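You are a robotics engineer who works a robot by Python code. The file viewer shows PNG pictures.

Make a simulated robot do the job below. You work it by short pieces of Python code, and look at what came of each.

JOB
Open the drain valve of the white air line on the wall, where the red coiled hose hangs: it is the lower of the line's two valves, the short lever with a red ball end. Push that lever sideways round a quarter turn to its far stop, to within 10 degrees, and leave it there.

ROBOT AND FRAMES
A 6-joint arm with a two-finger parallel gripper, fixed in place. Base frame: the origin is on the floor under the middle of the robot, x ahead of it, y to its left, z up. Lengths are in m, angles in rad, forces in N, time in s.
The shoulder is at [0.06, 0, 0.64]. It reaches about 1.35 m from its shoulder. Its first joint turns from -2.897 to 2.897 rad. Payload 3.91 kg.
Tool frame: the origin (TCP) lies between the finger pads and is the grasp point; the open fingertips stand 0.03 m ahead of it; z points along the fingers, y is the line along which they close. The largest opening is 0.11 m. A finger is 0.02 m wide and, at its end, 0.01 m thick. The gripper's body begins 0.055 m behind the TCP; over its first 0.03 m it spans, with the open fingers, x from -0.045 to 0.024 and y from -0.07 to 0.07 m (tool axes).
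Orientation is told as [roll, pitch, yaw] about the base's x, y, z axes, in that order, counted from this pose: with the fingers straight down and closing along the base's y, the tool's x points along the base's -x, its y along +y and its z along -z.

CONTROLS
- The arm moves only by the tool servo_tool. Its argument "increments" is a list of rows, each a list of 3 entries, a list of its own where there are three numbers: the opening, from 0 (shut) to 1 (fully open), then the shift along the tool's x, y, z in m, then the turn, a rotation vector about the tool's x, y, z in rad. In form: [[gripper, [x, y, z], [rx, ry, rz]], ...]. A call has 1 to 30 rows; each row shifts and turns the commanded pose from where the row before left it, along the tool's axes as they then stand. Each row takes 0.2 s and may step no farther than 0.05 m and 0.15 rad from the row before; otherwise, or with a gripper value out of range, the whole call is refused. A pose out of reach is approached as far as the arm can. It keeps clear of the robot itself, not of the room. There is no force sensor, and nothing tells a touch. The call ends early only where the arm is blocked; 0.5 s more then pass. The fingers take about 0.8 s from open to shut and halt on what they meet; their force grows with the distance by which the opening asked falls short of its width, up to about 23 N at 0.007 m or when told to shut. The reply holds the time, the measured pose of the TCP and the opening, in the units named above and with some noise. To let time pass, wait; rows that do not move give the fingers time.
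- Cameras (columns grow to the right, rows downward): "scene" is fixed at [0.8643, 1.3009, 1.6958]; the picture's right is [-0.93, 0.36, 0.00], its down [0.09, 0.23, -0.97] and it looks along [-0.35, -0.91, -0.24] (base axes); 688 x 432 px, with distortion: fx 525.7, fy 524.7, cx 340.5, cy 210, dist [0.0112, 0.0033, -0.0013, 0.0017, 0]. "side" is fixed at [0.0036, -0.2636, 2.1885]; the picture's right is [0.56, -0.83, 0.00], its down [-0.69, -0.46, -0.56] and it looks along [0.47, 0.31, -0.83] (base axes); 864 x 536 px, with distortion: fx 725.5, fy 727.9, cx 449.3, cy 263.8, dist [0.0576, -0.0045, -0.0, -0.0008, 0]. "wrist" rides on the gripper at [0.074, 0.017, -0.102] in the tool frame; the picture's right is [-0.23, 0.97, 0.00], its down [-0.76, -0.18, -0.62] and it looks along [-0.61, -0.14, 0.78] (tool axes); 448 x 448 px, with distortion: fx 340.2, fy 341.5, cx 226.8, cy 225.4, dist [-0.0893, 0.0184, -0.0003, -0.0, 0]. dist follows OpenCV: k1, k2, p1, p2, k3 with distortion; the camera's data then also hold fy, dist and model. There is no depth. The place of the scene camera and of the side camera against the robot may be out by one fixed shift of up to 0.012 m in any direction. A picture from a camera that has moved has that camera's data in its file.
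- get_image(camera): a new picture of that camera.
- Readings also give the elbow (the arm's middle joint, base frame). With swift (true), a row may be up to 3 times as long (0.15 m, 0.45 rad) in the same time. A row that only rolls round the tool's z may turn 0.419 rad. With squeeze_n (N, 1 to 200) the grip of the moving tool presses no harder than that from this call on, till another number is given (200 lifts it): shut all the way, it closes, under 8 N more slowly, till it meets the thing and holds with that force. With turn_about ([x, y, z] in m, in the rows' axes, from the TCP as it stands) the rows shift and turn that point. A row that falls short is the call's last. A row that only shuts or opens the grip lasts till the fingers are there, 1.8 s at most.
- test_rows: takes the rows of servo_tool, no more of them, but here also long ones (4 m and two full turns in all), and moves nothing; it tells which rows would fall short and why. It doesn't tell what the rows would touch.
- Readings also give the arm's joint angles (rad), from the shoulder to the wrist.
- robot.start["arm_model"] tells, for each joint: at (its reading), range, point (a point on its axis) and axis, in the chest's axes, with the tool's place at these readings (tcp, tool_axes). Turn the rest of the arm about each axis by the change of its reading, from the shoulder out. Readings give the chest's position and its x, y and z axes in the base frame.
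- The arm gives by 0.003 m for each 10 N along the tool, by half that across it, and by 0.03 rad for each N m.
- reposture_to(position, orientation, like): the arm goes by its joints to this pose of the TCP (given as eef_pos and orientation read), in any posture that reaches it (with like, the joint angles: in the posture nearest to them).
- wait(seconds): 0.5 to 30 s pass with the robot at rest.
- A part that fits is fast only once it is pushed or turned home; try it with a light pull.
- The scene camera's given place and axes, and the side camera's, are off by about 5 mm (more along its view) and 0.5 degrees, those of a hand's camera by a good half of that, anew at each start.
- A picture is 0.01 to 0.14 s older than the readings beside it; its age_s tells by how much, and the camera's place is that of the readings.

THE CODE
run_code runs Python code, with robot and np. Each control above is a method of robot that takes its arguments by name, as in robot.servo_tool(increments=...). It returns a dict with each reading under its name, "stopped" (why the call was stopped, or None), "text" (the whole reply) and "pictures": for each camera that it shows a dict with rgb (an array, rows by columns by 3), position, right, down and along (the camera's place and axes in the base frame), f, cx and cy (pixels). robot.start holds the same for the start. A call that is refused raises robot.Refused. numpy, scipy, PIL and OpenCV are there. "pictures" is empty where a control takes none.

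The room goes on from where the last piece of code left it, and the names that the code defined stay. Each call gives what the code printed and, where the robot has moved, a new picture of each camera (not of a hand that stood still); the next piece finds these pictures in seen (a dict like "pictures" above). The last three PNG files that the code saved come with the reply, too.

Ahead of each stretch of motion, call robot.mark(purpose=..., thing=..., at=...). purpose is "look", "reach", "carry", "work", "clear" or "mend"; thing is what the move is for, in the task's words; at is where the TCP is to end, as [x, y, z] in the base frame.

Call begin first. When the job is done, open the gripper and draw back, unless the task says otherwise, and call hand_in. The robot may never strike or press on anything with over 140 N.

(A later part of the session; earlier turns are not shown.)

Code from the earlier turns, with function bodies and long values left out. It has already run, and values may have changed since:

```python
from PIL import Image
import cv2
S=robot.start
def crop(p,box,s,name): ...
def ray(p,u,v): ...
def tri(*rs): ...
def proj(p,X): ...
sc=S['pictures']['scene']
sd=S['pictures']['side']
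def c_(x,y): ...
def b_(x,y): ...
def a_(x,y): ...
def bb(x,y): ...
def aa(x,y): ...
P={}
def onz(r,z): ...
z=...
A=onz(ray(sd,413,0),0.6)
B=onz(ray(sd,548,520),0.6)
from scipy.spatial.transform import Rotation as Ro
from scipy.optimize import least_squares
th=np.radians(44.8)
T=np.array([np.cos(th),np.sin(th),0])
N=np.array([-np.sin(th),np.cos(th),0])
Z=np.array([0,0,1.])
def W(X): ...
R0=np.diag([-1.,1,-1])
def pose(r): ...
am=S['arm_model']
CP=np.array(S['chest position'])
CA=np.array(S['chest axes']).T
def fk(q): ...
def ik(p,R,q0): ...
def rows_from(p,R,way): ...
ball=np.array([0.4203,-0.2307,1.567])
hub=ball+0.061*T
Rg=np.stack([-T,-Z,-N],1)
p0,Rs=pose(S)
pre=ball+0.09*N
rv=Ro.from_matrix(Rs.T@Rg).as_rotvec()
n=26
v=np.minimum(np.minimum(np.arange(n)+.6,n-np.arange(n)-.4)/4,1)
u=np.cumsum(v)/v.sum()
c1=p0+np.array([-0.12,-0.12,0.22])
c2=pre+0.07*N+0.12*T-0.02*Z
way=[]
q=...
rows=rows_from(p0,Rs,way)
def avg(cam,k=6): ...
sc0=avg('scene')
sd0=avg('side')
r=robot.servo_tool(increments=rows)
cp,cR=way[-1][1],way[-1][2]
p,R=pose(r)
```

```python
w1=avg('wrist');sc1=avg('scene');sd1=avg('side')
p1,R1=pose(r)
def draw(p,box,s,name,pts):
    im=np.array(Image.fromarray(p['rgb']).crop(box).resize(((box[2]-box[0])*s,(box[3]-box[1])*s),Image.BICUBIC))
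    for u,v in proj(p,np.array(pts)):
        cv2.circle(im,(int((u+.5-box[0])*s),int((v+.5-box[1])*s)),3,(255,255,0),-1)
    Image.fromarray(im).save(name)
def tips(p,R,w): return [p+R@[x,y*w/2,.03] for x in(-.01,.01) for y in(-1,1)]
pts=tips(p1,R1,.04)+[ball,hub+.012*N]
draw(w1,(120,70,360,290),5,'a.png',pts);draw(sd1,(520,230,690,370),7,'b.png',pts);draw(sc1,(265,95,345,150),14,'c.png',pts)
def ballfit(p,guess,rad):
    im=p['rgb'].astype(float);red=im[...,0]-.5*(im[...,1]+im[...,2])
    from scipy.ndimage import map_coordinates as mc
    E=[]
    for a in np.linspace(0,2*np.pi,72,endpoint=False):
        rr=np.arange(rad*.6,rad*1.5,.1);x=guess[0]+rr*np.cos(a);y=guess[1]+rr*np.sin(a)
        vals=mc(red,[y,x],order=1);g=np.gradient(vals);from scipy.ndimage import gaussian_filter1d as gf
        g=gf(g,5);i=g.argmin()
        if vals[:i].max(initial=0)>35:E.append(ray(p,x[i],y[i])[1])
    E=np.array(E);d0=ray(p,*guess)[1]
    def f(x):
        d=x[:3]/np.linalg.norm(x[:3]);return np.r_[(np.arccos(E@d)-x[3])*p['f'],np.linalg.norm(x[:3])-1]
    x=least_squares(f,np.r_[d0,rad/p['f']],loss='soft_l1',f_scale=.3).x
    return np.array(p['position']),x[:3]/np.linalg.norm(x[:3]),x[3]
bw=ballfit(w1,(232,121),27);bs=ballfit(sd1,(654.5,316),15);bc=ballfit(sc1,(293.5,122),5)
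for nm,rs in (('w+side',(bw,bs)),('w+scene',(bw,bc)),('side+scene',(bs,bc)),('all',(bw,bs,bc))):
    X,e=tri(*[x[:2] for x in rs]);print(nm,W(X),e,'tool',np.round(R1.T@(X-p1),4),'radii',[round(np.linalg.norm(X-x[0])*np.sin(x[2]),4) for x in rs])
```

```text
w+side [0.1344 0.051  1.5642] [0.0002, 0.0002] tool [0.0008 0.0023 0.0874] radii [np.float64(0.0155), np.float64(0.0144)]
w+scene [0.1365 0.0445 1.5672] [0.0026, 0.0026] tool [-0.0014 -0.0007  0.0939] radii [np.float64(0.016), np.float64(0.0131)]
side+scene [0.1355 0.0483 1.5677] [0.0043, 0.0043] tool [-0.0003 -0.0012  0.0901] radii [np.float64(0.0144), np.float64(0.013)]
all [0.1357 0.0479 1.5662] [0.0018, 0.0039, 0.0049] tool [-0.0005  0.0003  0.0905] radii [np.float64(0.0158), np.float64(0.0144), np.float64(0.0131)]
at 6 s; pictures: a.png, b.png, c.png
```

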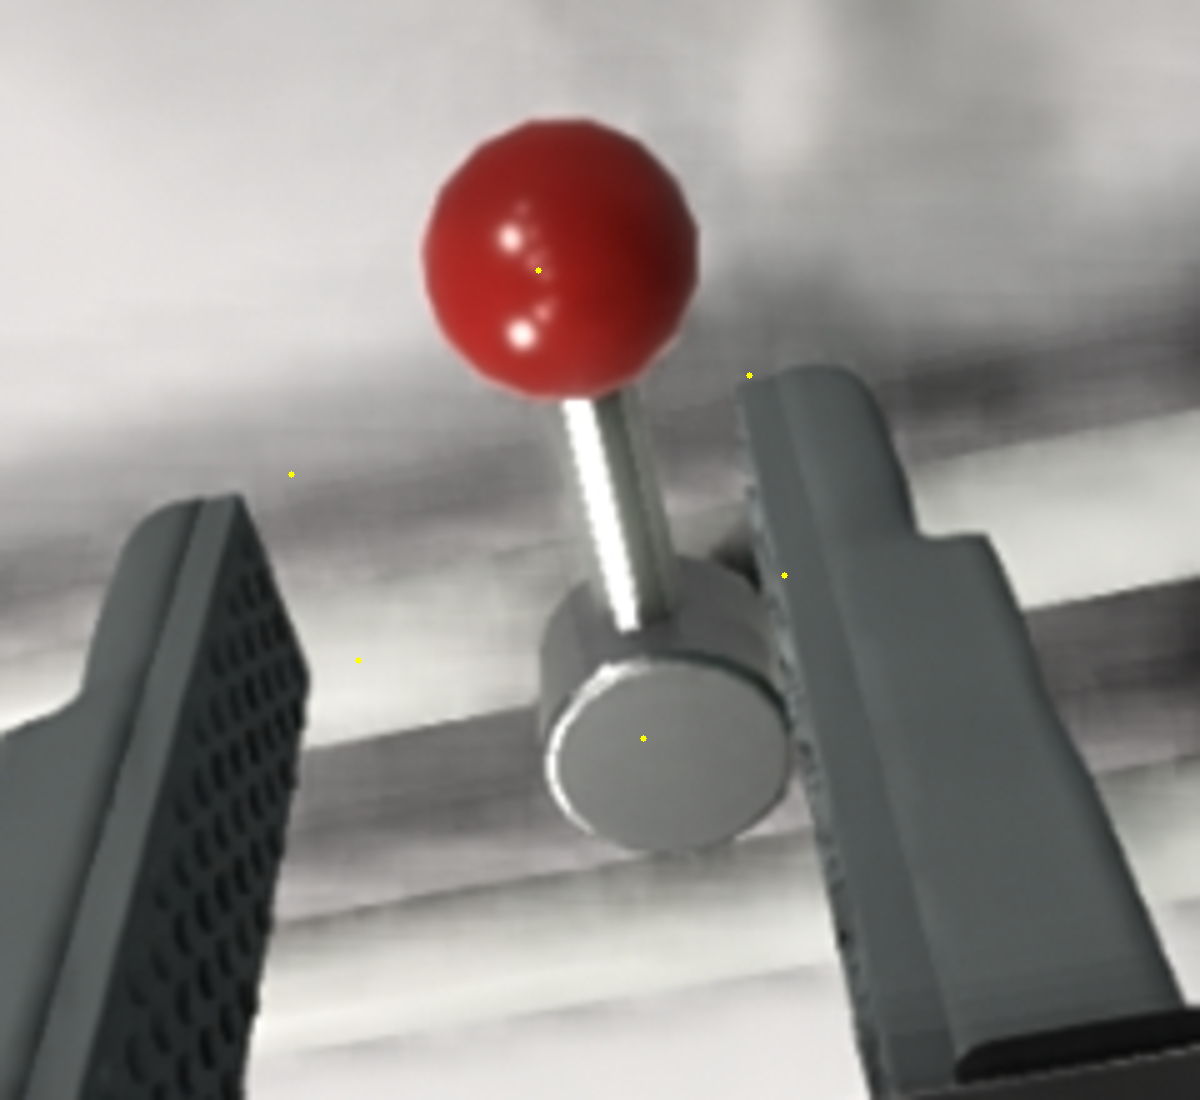

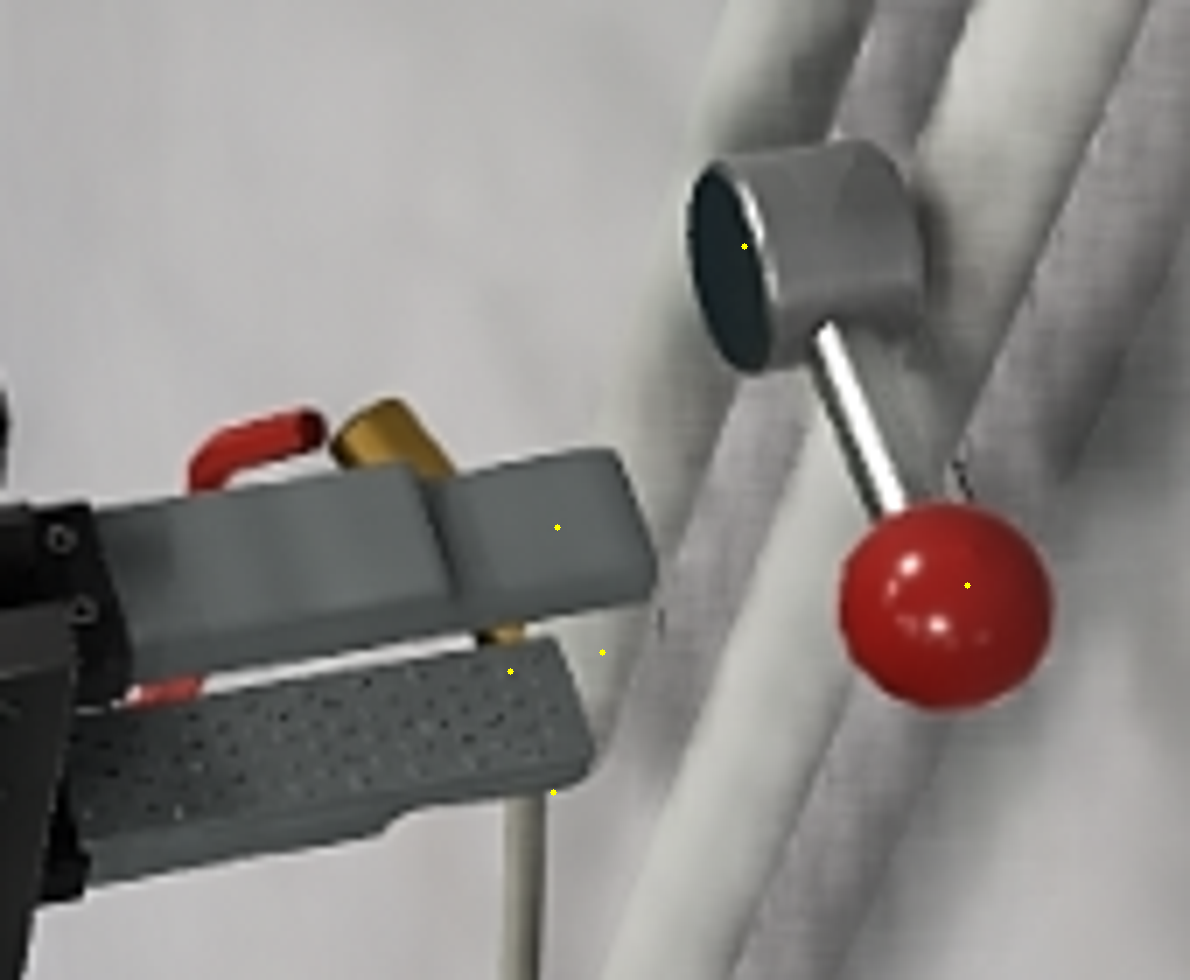

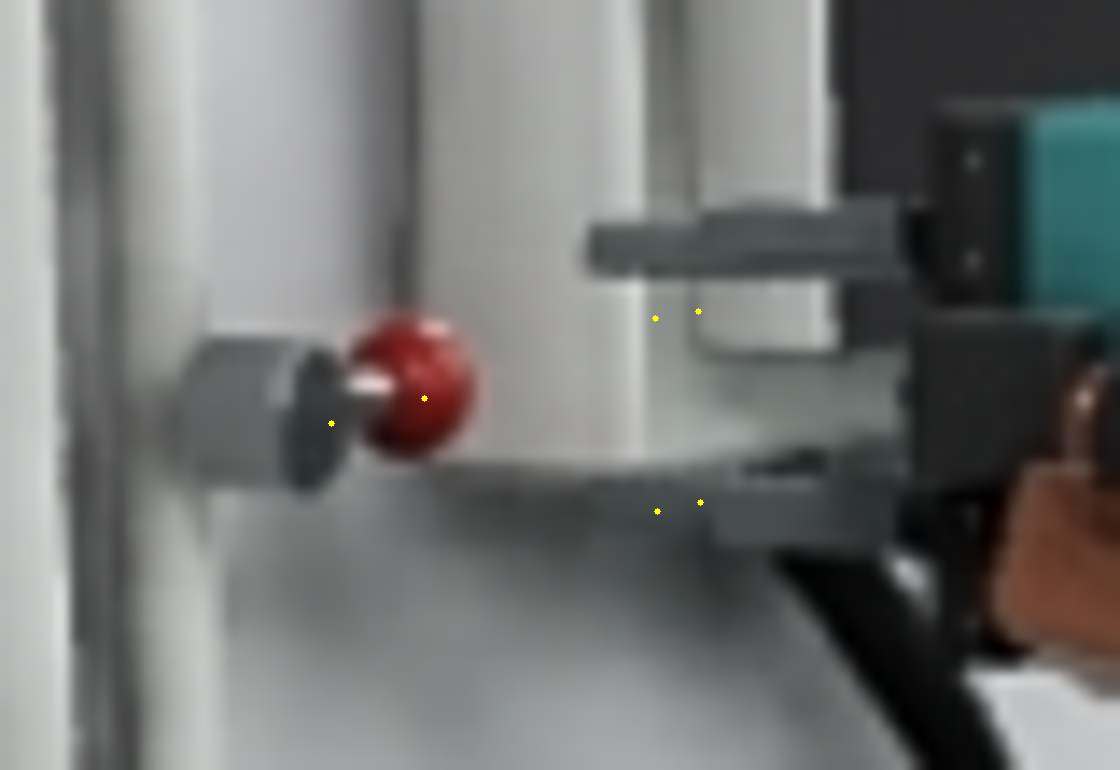

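```python
def px(box,s,x,y): return np.array([box[0]+x/s-.5,box[1]+y/s-.5])
bw_,bs_,bc_=(120,70),(520,230),(265,95)
def adj(p,x):
    q=dict(p);Rr=Ro.from_rotvec(x[3:6]).as_matrix()
    q['position']=np.array(p['position'])+x[:3]
    for k in('right','down','along'):q[k]=Rr@np.array(p[k])
    return q
w0=S['pictures']['wrist']
crop(w0,(40,100,448,300),3,'a.png')
def res(x,show=False):
    cw,cs,cc=adj(w1,x[0:6]),adj(sd1,x[6:12]),adj(sc1,x[12:18])
    B=x[18:21];H=x[21:24];rb=x[24];dw=x[25];dz=x[26];hw=x[27]
    tp=lambda a,b:p1+R1@[a*hw,b*(.02+dw),.03+dz]
    r=[]
    for c,box,s,X,uv,sg in [(cw,bw_,5,tp(1,-1),(240,495),.7),(cw,bw_,5,tp(-1,-1),(310,675),1),(cw,bw_,5,tp(1,1),(735,385),.7),
        (cs,bs_,7,tp(-1,1),(552,637),.6),(cs,bs_,7,tp(1,1),(597,755),.6),(cs,bs_,7,tp(1,-1),(648,606),1),
        (cc,bc_,14,tp(-1,-1),(586,278),.5),(cc,bc_,14,tp(-1,1),(590,482),1),
        (cw,bw_,5,H,(669,753),.5),(cs,bs_,7,H,(730,268),.5),(cc,bc_,14,H,(316,420),.5)]:
        r+=list((proj(c,X)[0]-px(box,s,*uv))/sg)
    for c,c0,b,sg in((cw,w1,bw,.3),(cs,sd1,bs,.3),(cc,sc1,bc,.4)):
        r+=list((proj(c,B)[0]-proj(c0,b[0]+b[1])[0])/sg)
        r.append((rb/np.linalg.norm(B-c['position'])-np.sin(b[2]))*c['f']/.5)
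    if show:print(np.round(r,1))
    r+=list(x[0:3]/.003)+list(x[3:6]/.005)+list(x[6:9]/.008)+list(x[9:12]/.009)+list(x[12:15]/.008)+list(x[15:18]/.009)+[dw/.0015,dz/.002,(hw-.01)/.0007]
    return np.array(r)
x0=np.r_[np.zeros(18),ball,hub+.012*N,.0145,0,0,.01]
sol=least_squares(res,x0,x_scale=.01);x=sol.x;res(x,True)
sig=np.sqrt(np.diag(np.linalg.inv(sol.jac.T@sol.jac)))
print(np.round(x[:18],4));print('ball',W(x[18:21]),R1.T@(x[18:21]-p1),sig[18:21]);print('hub',W(x[21:24]),R1.T@(x[21:24]-p1));print(x[24:])
xa=x.copy()
```

```text
[ 0.2 -0.5  0.2  0.2 -0.   0.3  0.3  0.1 -0.4  0.2  0.2 -0.3  0.2 -0.7
  0.  -0.2  0.1  0.1  0.1  0.1 -0.1 -0.5 -0.1 -0.  -0.4 -0.1 -0.1  0.4
 -0.   1.1  1. ]
[ 0.0018 -0.0009 -0.0026  0.0007  0.0006 -0.0001 -0.0036  0.0019 -0.0024
  0.001   0.0054  0.0008 -0.0031  0.002  -0.0006  0.0049  0.     -0.0069]
ball [0.1312 0.0584 1.5606] [0.0039242  0.00590291 0.07990629] [0.00141463 0.00141268 0.00033504]
hub [0.1915 0.0697 1.5604] [-0.05646138  0.00594277  0.06886787]
[ 0.01460862  0.00140162 -0.00039701  0.00979613]
at 6 s; pictures: a.png
```

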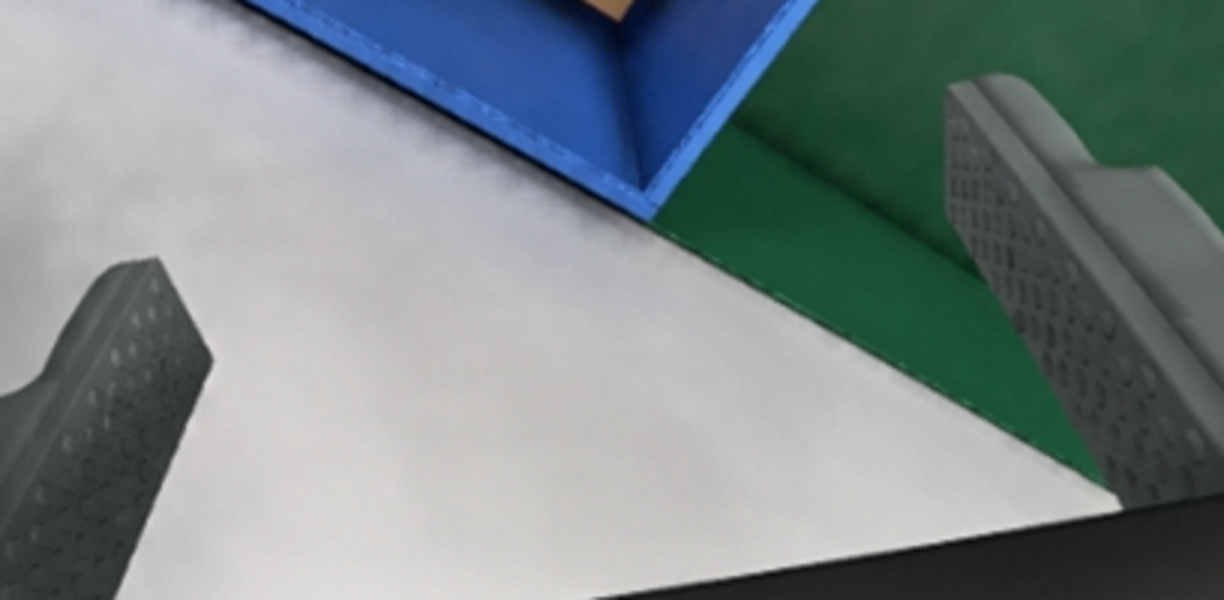

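```python
ball=xa[18:21].copy(); L=0.060; hub=ball+L*T
bias=p1-cp
def ease(n,k=2.):
    v=np.minimum(np.minimum(np.arange(n)+.6,n-np.arange(n)-.4)/k,1);return np.cumsum(v)/v.sum()
G=0.040/0.11
tgt=ball+0.023*N+0.0025*Z
d=tgt-bias-cp; dn=N*(d@N); dl=d-dn
way=[(G,cp+dn*x+dl*min(1,x*1.8),Rg) for x in ease(6)]
robot.mark(purpose='reach',thing='drain valve lever with the red ball end',at=tgt.tolist())
r=robot.servo_tool(increments=rows_from(cp,cR,way));print(r['text'])
cp,cR=way[-1][1],way[-1][2]
p2,R2=pose(r);print(W(p2),W(tgt),Ro.from_matrix(cR.T@R2).as_rotvec())
w2=avg('wrist');sc2=avg('scene');sd2=avg('side')
def adjw(p,R):
    D=R@R1.T
    return adj(p,np.r_[D@xa[:3],D@xa[3:6]])
pts=tips(p2,R2,.043)+[ball,xa[21:24]]
draw(adjw(w2,R2),(120,110,360,330),4,'a.png',pts);draw(adj(sd2,xa[6:12]),(560,230,730,370),6,'b.png',pts);draw(adj(sc2,xa[12:18]),(265,95,345,150),12,'c.png',pts)
```

```text
t: 8.1
eef_pos: [0.3933, -0.2103, 1.5649]
orientation: [-1.573, 0.0, 0.782]
gripper_width: 0.0399
joint angles: [0.339, -0.438, 0.0, 1.36, -0.674, 0.77, -1.051]
elbow: [-0.139, 0.0679, 1.1961]
joints allow a turn about the tool's z of: [4.014, -1.92]
chest position: [0.0605, 0.0008, 0.6393]
chest axes: [[1.0, 0.0, -0.0006], [0.0, 1.0, -0.0001], [0.0006, 0.0001, 1.0]]
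[0.1309 0.0816 1.5649] [0.1312 0.0814 1.5631] [ 2.20367320e-03 -9.24950691e-05  1.01914494e-07]
at 8 s; pictures: scene, wrist, side, a.png, b.png, c.png
```

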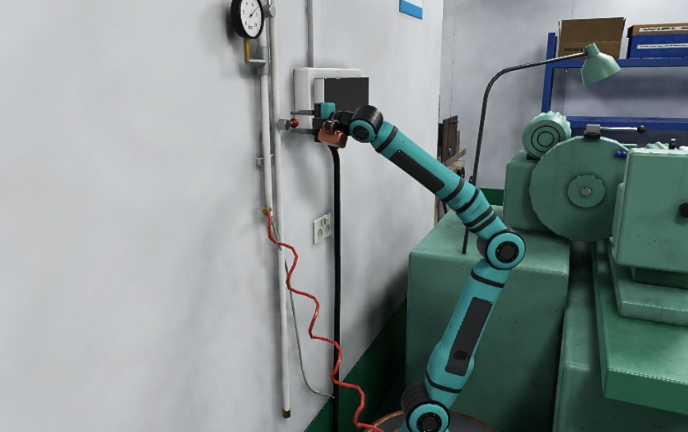

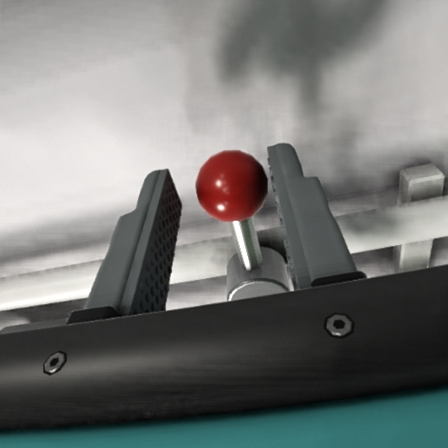

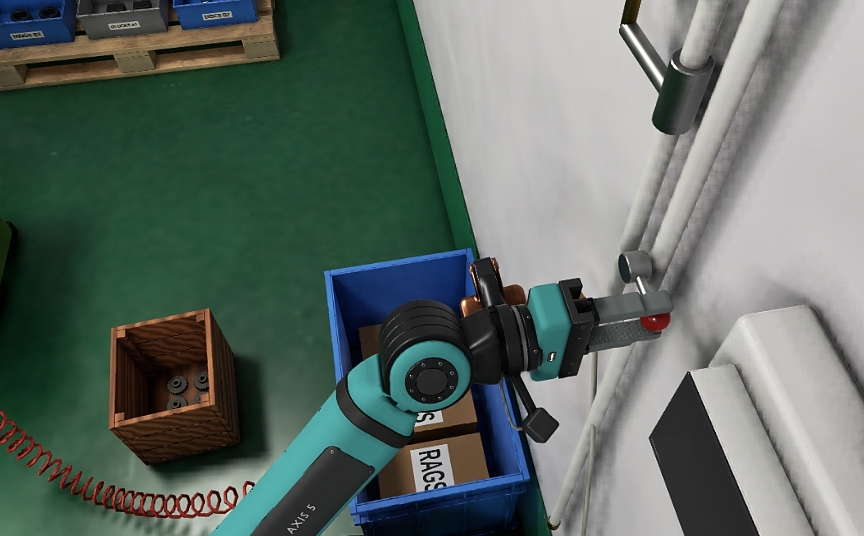

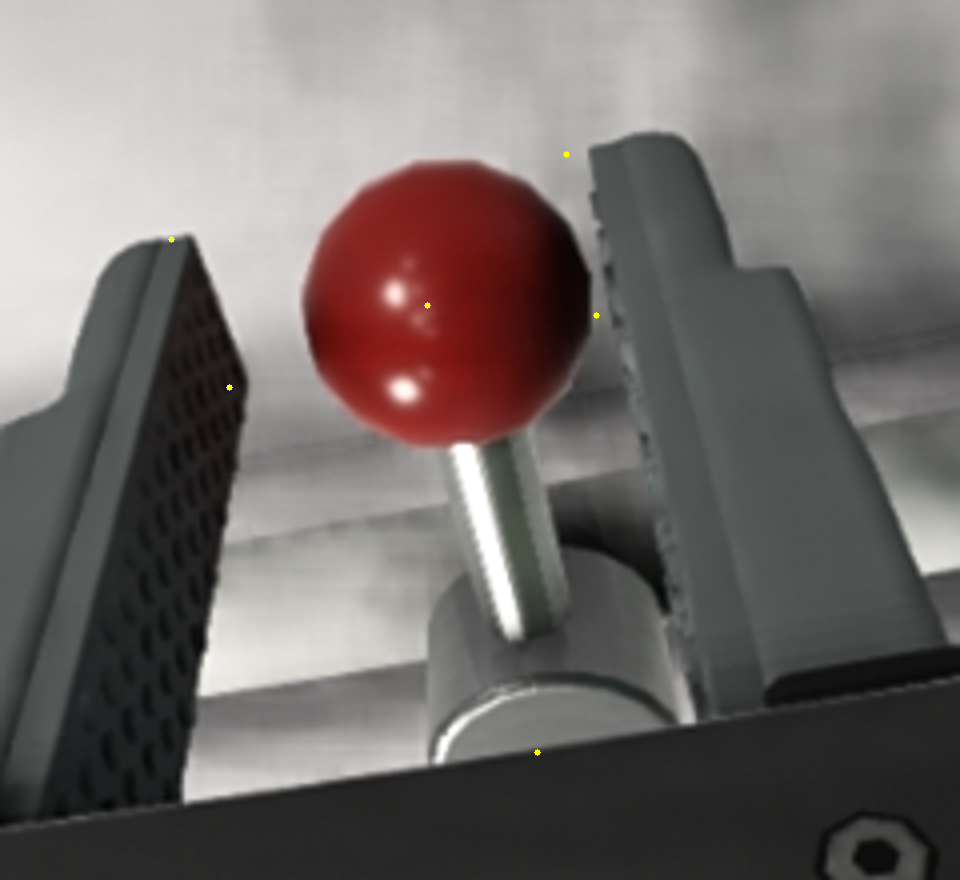

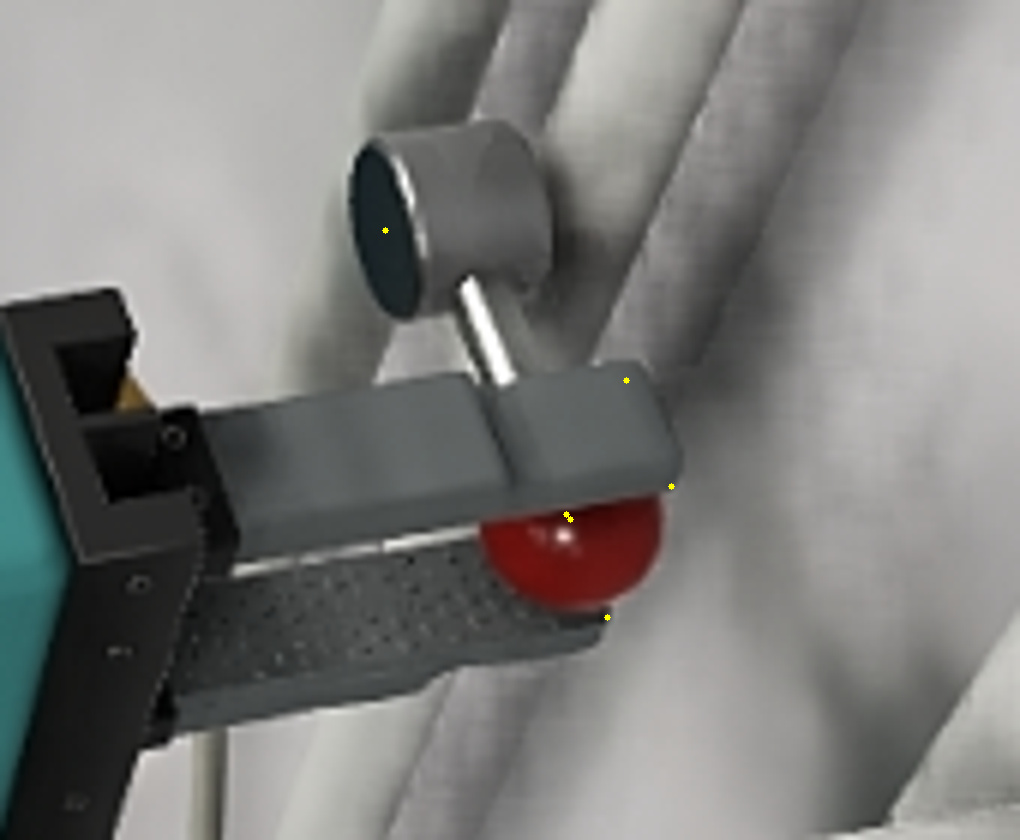

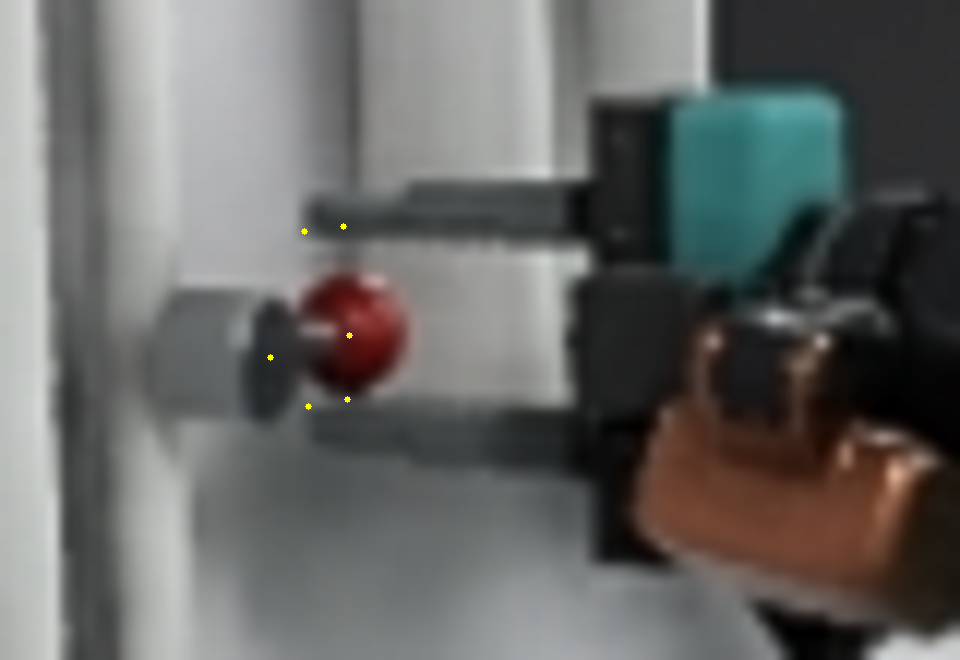

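```python
cp0,cR0=cp.copy(),cR.copy()
def arc(a,off=0.):
    Ra=Ro.from_rotvec(N*np.radians(a)).as_matrix()
    return (G,hub+Ra@(cp0+off*Z-hub),Ra@cR0)
way=[arc(3),arc(6)]
robot.mark(purpose='work',thing='drain valve lever with the red ball end',at=way[-1][1].tolist())
r=robot.servo_tool(increments=rows_from(cp,cR,way));print(r['text'])
cp,cR=way[-1][1],way[-1][2]
p3,R3=pose(r);print(W(p3),W(cp),Ro.from_matrix(cR.T@R3).as_rotvec())
w3=avg('wrist');sc3=avg('scene');sd3=avg('side')
pts=tips(p3,R3,.043)+[ball,xa[21:24]]
draw(adjw(w3,R3),(120,110,360,330),4,'a.png',pts);draw(adj(sd3,xa[6:12]),(560,230,730,370),6,'b.png',pts);draw(adj(sc3,xa[12:18]),(265,95,345,150),12,'c.png',pts)
```

```text
t: 9.1
eef_pos: [0.3956, -0.2098, 1.5662]
orientation: [-1.555, 0.102, 0.785]
gripper_width: 0.0425
joint angles: [0.332, -0.429, 0.0, 1.339, -0.663, 0.794, -1.164]
elbow: [-0.1329, 0.0665, 1.1969]
joints allow a turn about the tool's z of: [4.189, -1.745]
chest position: [0.0611, 0.0005, 0.6393]
chest axes: [[1.0, 0.0001, -0.001], [-0.0001, 1.0, -0.0002], [0.001, 0.0002, 1.0]]
[0.1329 0.0804 1.5662] [0.1327 0.0812 1.5699] [-0.01547723 -0.00309741  0.0026954 ]
at 9 s; pictures: scene, wrist, side, a.png, b.png, c.png
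```

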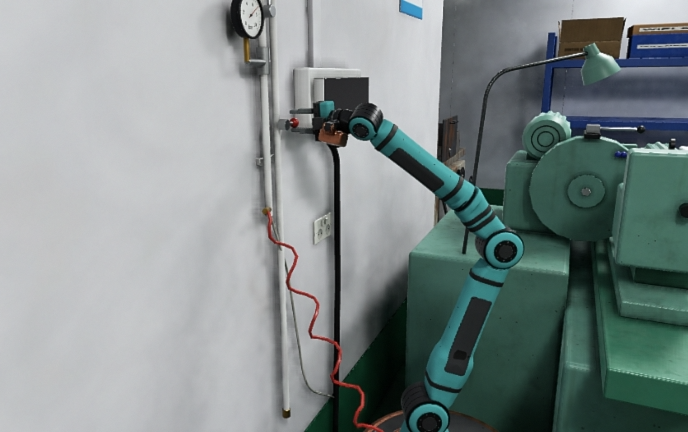

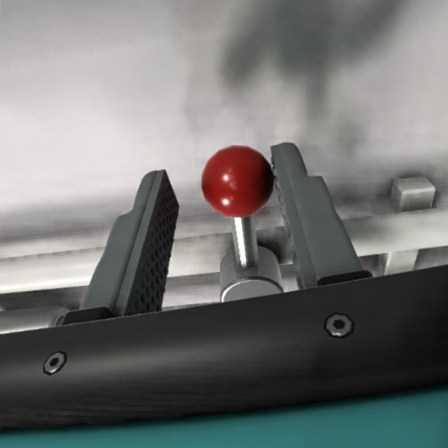

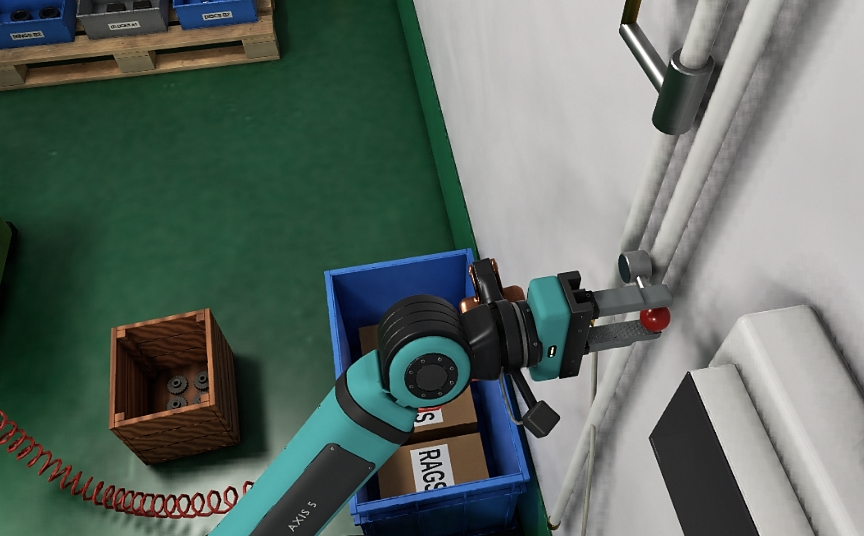

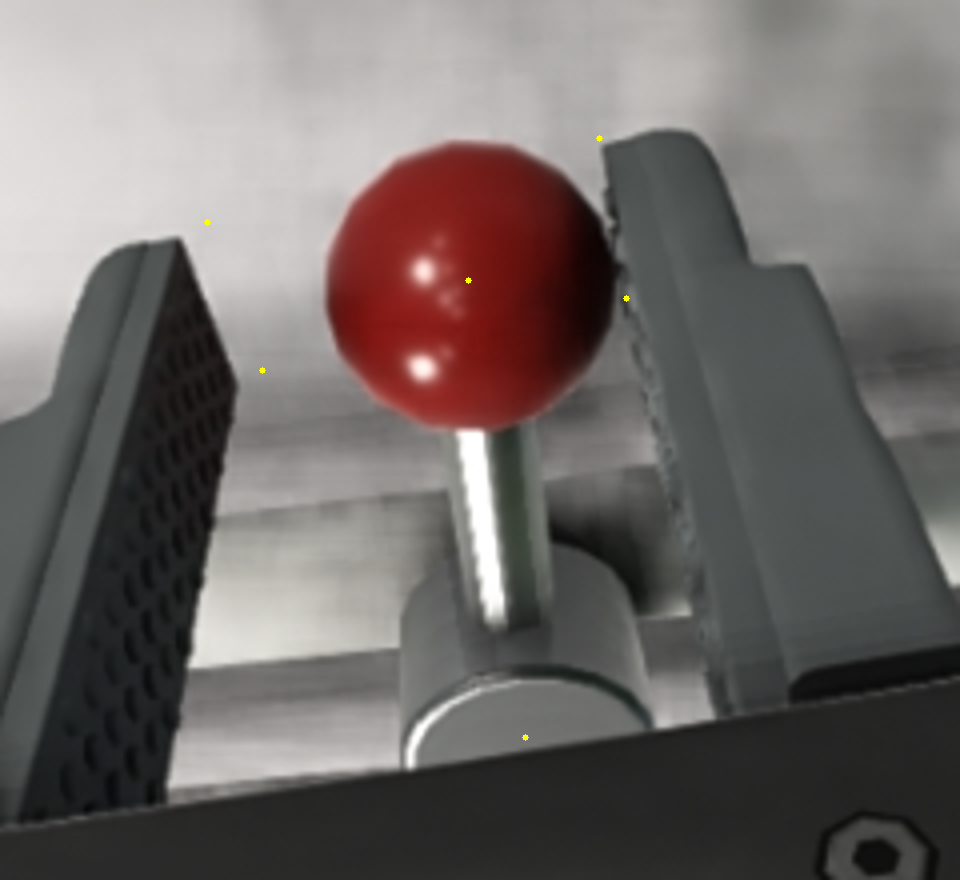

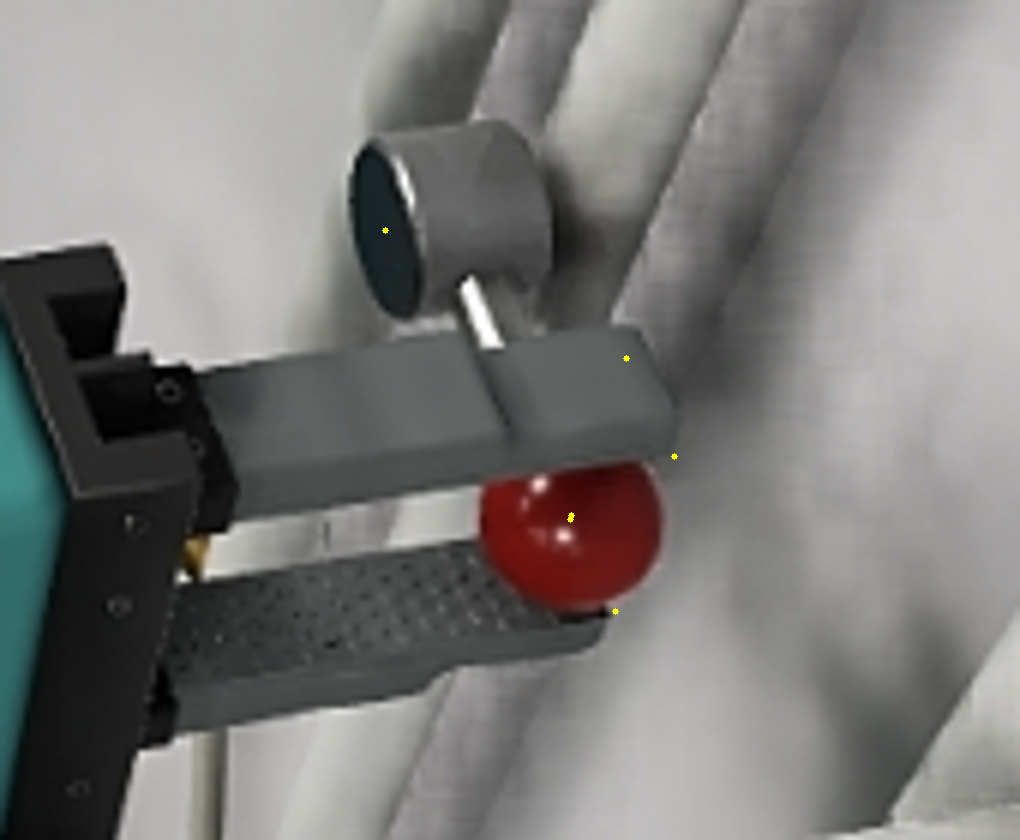

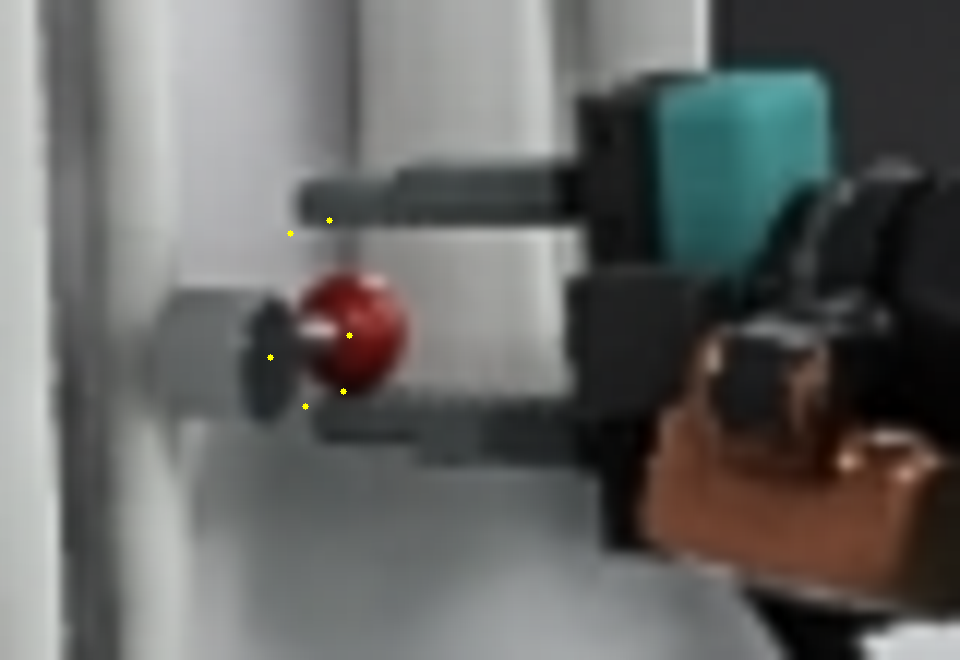

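```python
def arc2(a):
    Ra=Ro.from_rotvec(N*np.radians(a)).as_matrix()
    return (G,hub+Ra@(cp0-0.0085*Z-hub),Ra@cR0)
end=arc2(-7)
way=[(G,cp+(end[1]-cp)*x,cR@Ro.from_rotvec(Ro.from_matrix(cR.T@end[2]).as_rotvec()*x).as_matrix()) for x in (.3,.6,.82,1)]
robot.mark(purpose='work',thing='drain valve lever with the red ball end',at=way[-1][1].tolist())
r=robot.servo_tool(increments=rows_from(cp,cR,way));print(r['text'])
cp,cR=way[-1][1],way[-1][2]
def look(r):
    p3,R3=pose(r);print(W(p3),W(cp),Ro.from_matrix(cR.T@R3).as_rotvec())
    w3=avg('wrist');sc3=avg('scene');sd3=avg('side')
    pts=tips(p3,R3,.043)+[xa[21:24]]+[hub+Ro.from_rotvec(N*np.radians(a)).apply(ball-hub) for a in range(0,-91,-15)]
    draw(adjw(w3,R3),(120,110,360,330),4,'a.png',pts);draw(adj(sd3,xa[6:12]),(540,220,710,360),6,'b.png',pts);draw(adj(sc3,xa[12:18]),(255,100,335,165),12,'c.png',pts)
    return w3,sc3,sd3
w4,sc4,sd4=look(r)
```

```text
t: 10.4
eef_pos: [0.3937, -0.2101, 1.5498]
orientation: [-1.575, -0.125, 0.785]
gripper_width: 0.0406
joint angles: [0.332, -0.454, 0.0, 1.401, -0.7, 0.75, -0.894]
elbow: [-0.1465, 0.0728, 1.1907]
joints allow a turn about the tool's z of: [3.84, -2.094]
chest position: [0.0606, 0.0003, 0.6394]
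chest axes: [[1.0, -0.0001, -0.0003], [0.0001, 1.0, 0.0], [0.0003, 0.0, 1.0]]
[0.1313 0.0815 1.5498] [0.1332 0.0812 1.5481] [ 0.00382245 -0.00306296  0.0028334 ]
at 10 s; pictures: scene, wrist, side, a.png, b.png, c.png
```

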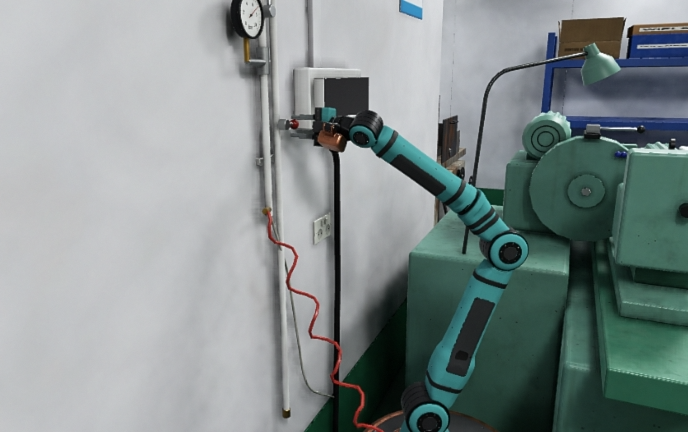

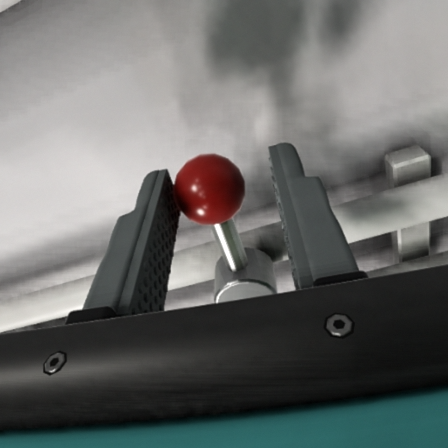

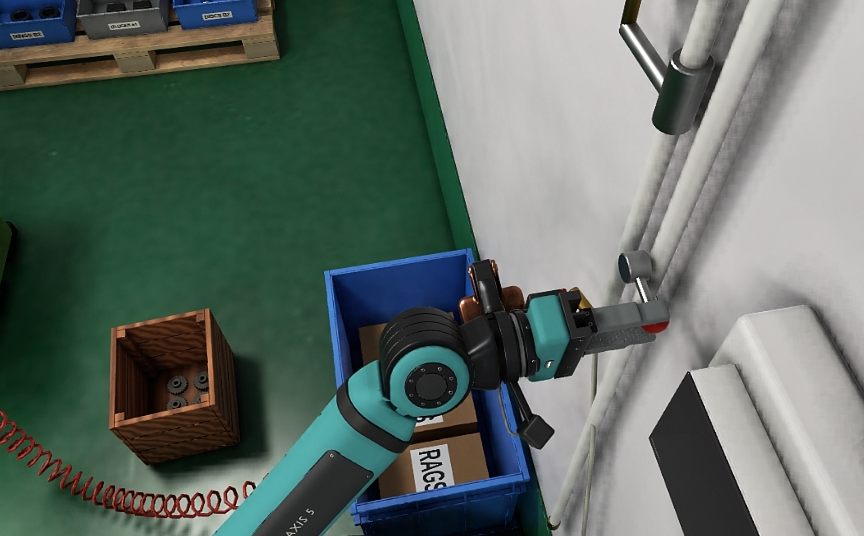

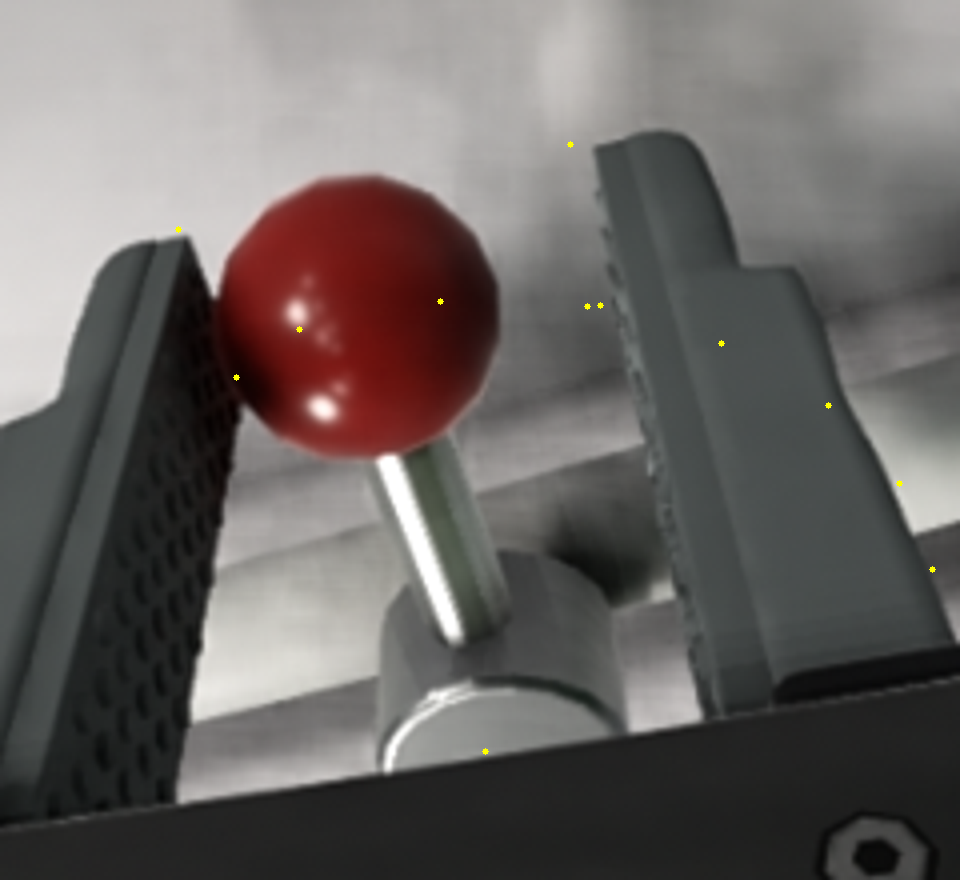

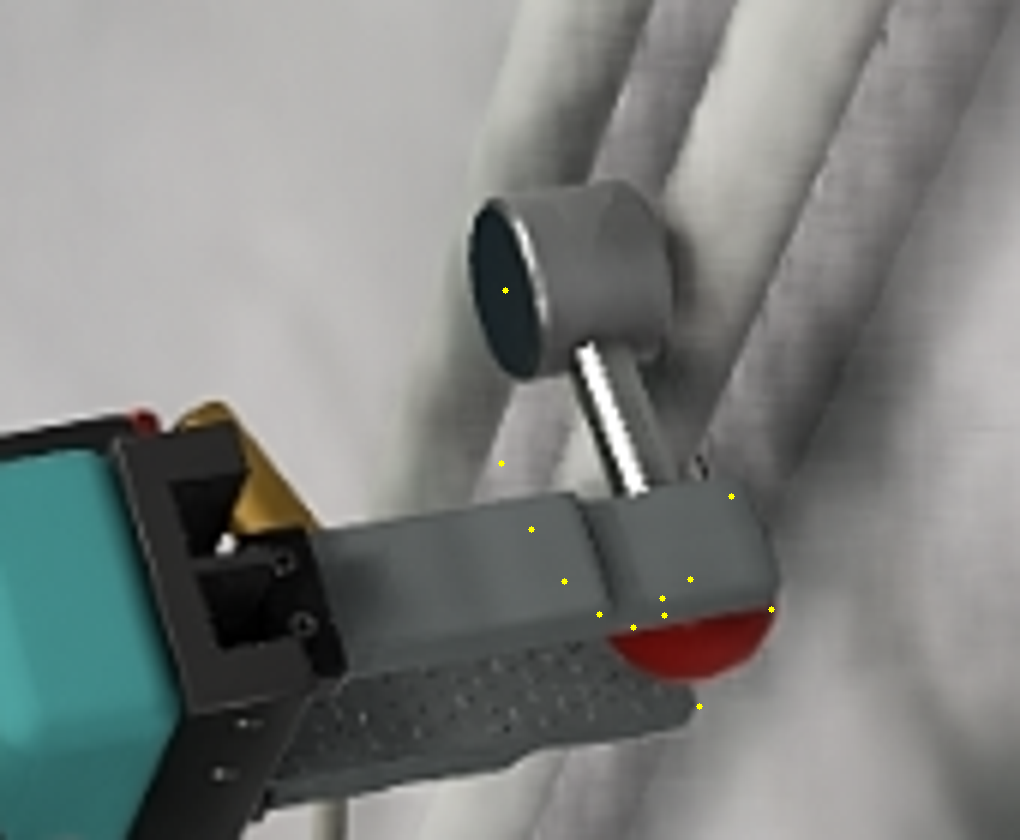

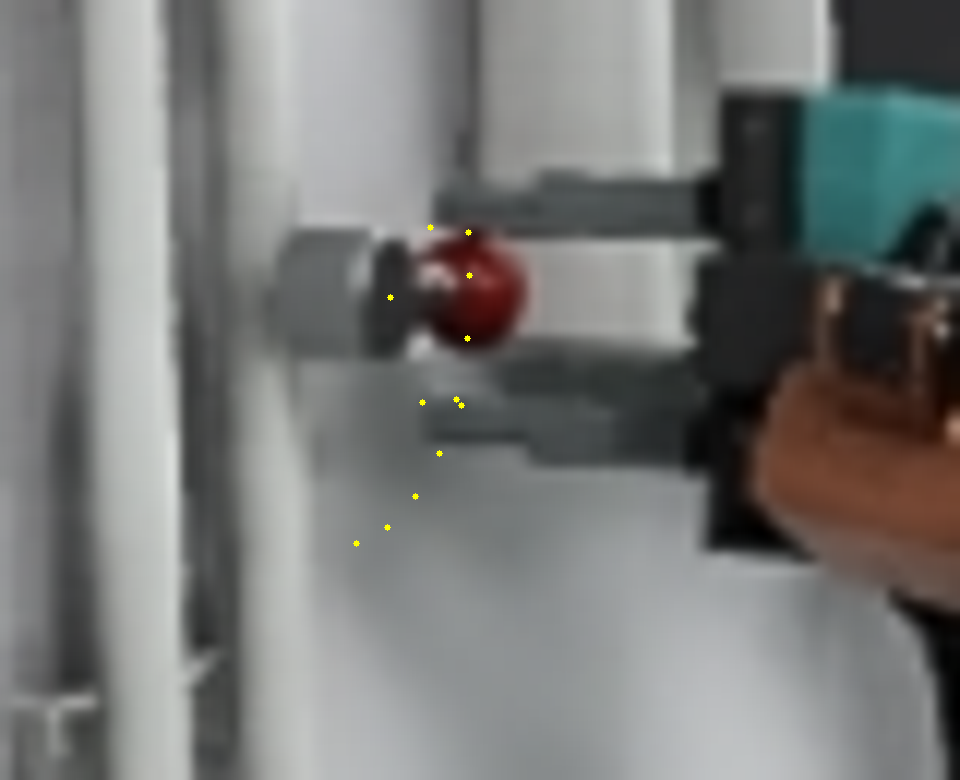

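```python
cs,cc,cw=adj(sd0,xa[6:12]),adj(sc0,xa[12:18]),adj(w1,xa[:6])
def prof(p,row,a,b): return [(u,int(p['rgb'][row-1:row+2,u].mean())) for u in range(a,b)]
print(prof(sc0,135,255,284));print(prof(sc0,100,255,284))
def az(p,u,v):
    o,d=ray(p,u,v);return o[:2],d[:2]/np.linalg.norm(d[:2])
def inter(a,b):
    l=np.linalg.solve(np.stack([a[1],-b[1]],1),b[0]-a[0]);X=a[0]+a[1]*l[0];return W(np.r_[X,0])
print('pipe1',inter(az(cc,277.3,135),az(cs,*aa(520,720))))
print('pipe2',inter(az(cc,265.8,135),az(cs,*aa(362,720))))
print('sleeve',inter(az(cc,*a_(216,300)),az(cs,*aa(490,380))))
pts=[]
for s_,d_ in((.1915,.033),(.2415,.05),(.2415,.033)):
    pts+=[T*s_+N*(d_-.508)+Z*z for z in np.arange(1.40,1.75,.025)]
draw(cs,(560,60,740,360),4,'a.png',pts);draw(cc,(240,50,310,190),8,'b.png',pts);draw(cw,(0,80,448,330),3,'c.png',pts)
```

```text
[(255, 136), (256, 131), (257, 121), (258, 117), (259, 95), (260, 73), (261, 78), (262, 112), (263, 157), (264, 178), (265, 188), (266, 195), (267, 202), (268, 211), (269, 202), (270, 88), (271, 83), (272, 89), (273, 77), (274, 102), (275, 137), (276, 159), (277, 175), (278, 184), (279, 187), (280, 174), (281, 147), (282, 140), (283, 134)]
[(255, 126), (256, 121), (257, 117), (258, 113), (259, 110), (260, 97), (261, 114), (262, 154), (263, 173), (264, 186), (265, 193), (266, 200), (267, 204), (268, 147), (269, 100), (270, 102), (271, 97), (272, 92), (273, 119), (274, 150), (275, 171), (276, 185), (277, 198), (278, 207), (279, 199), (280, 194), (281, 192), (282, 190), (283, 188)]
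pipe1 [0.1913 0.0364 0.    ]
pipe2 [0.252  0.0348 0.    ]
sleeve [0.2516 0.0328 0.    ]
at 10 s; pictures: a.png, b.png, c.png
```

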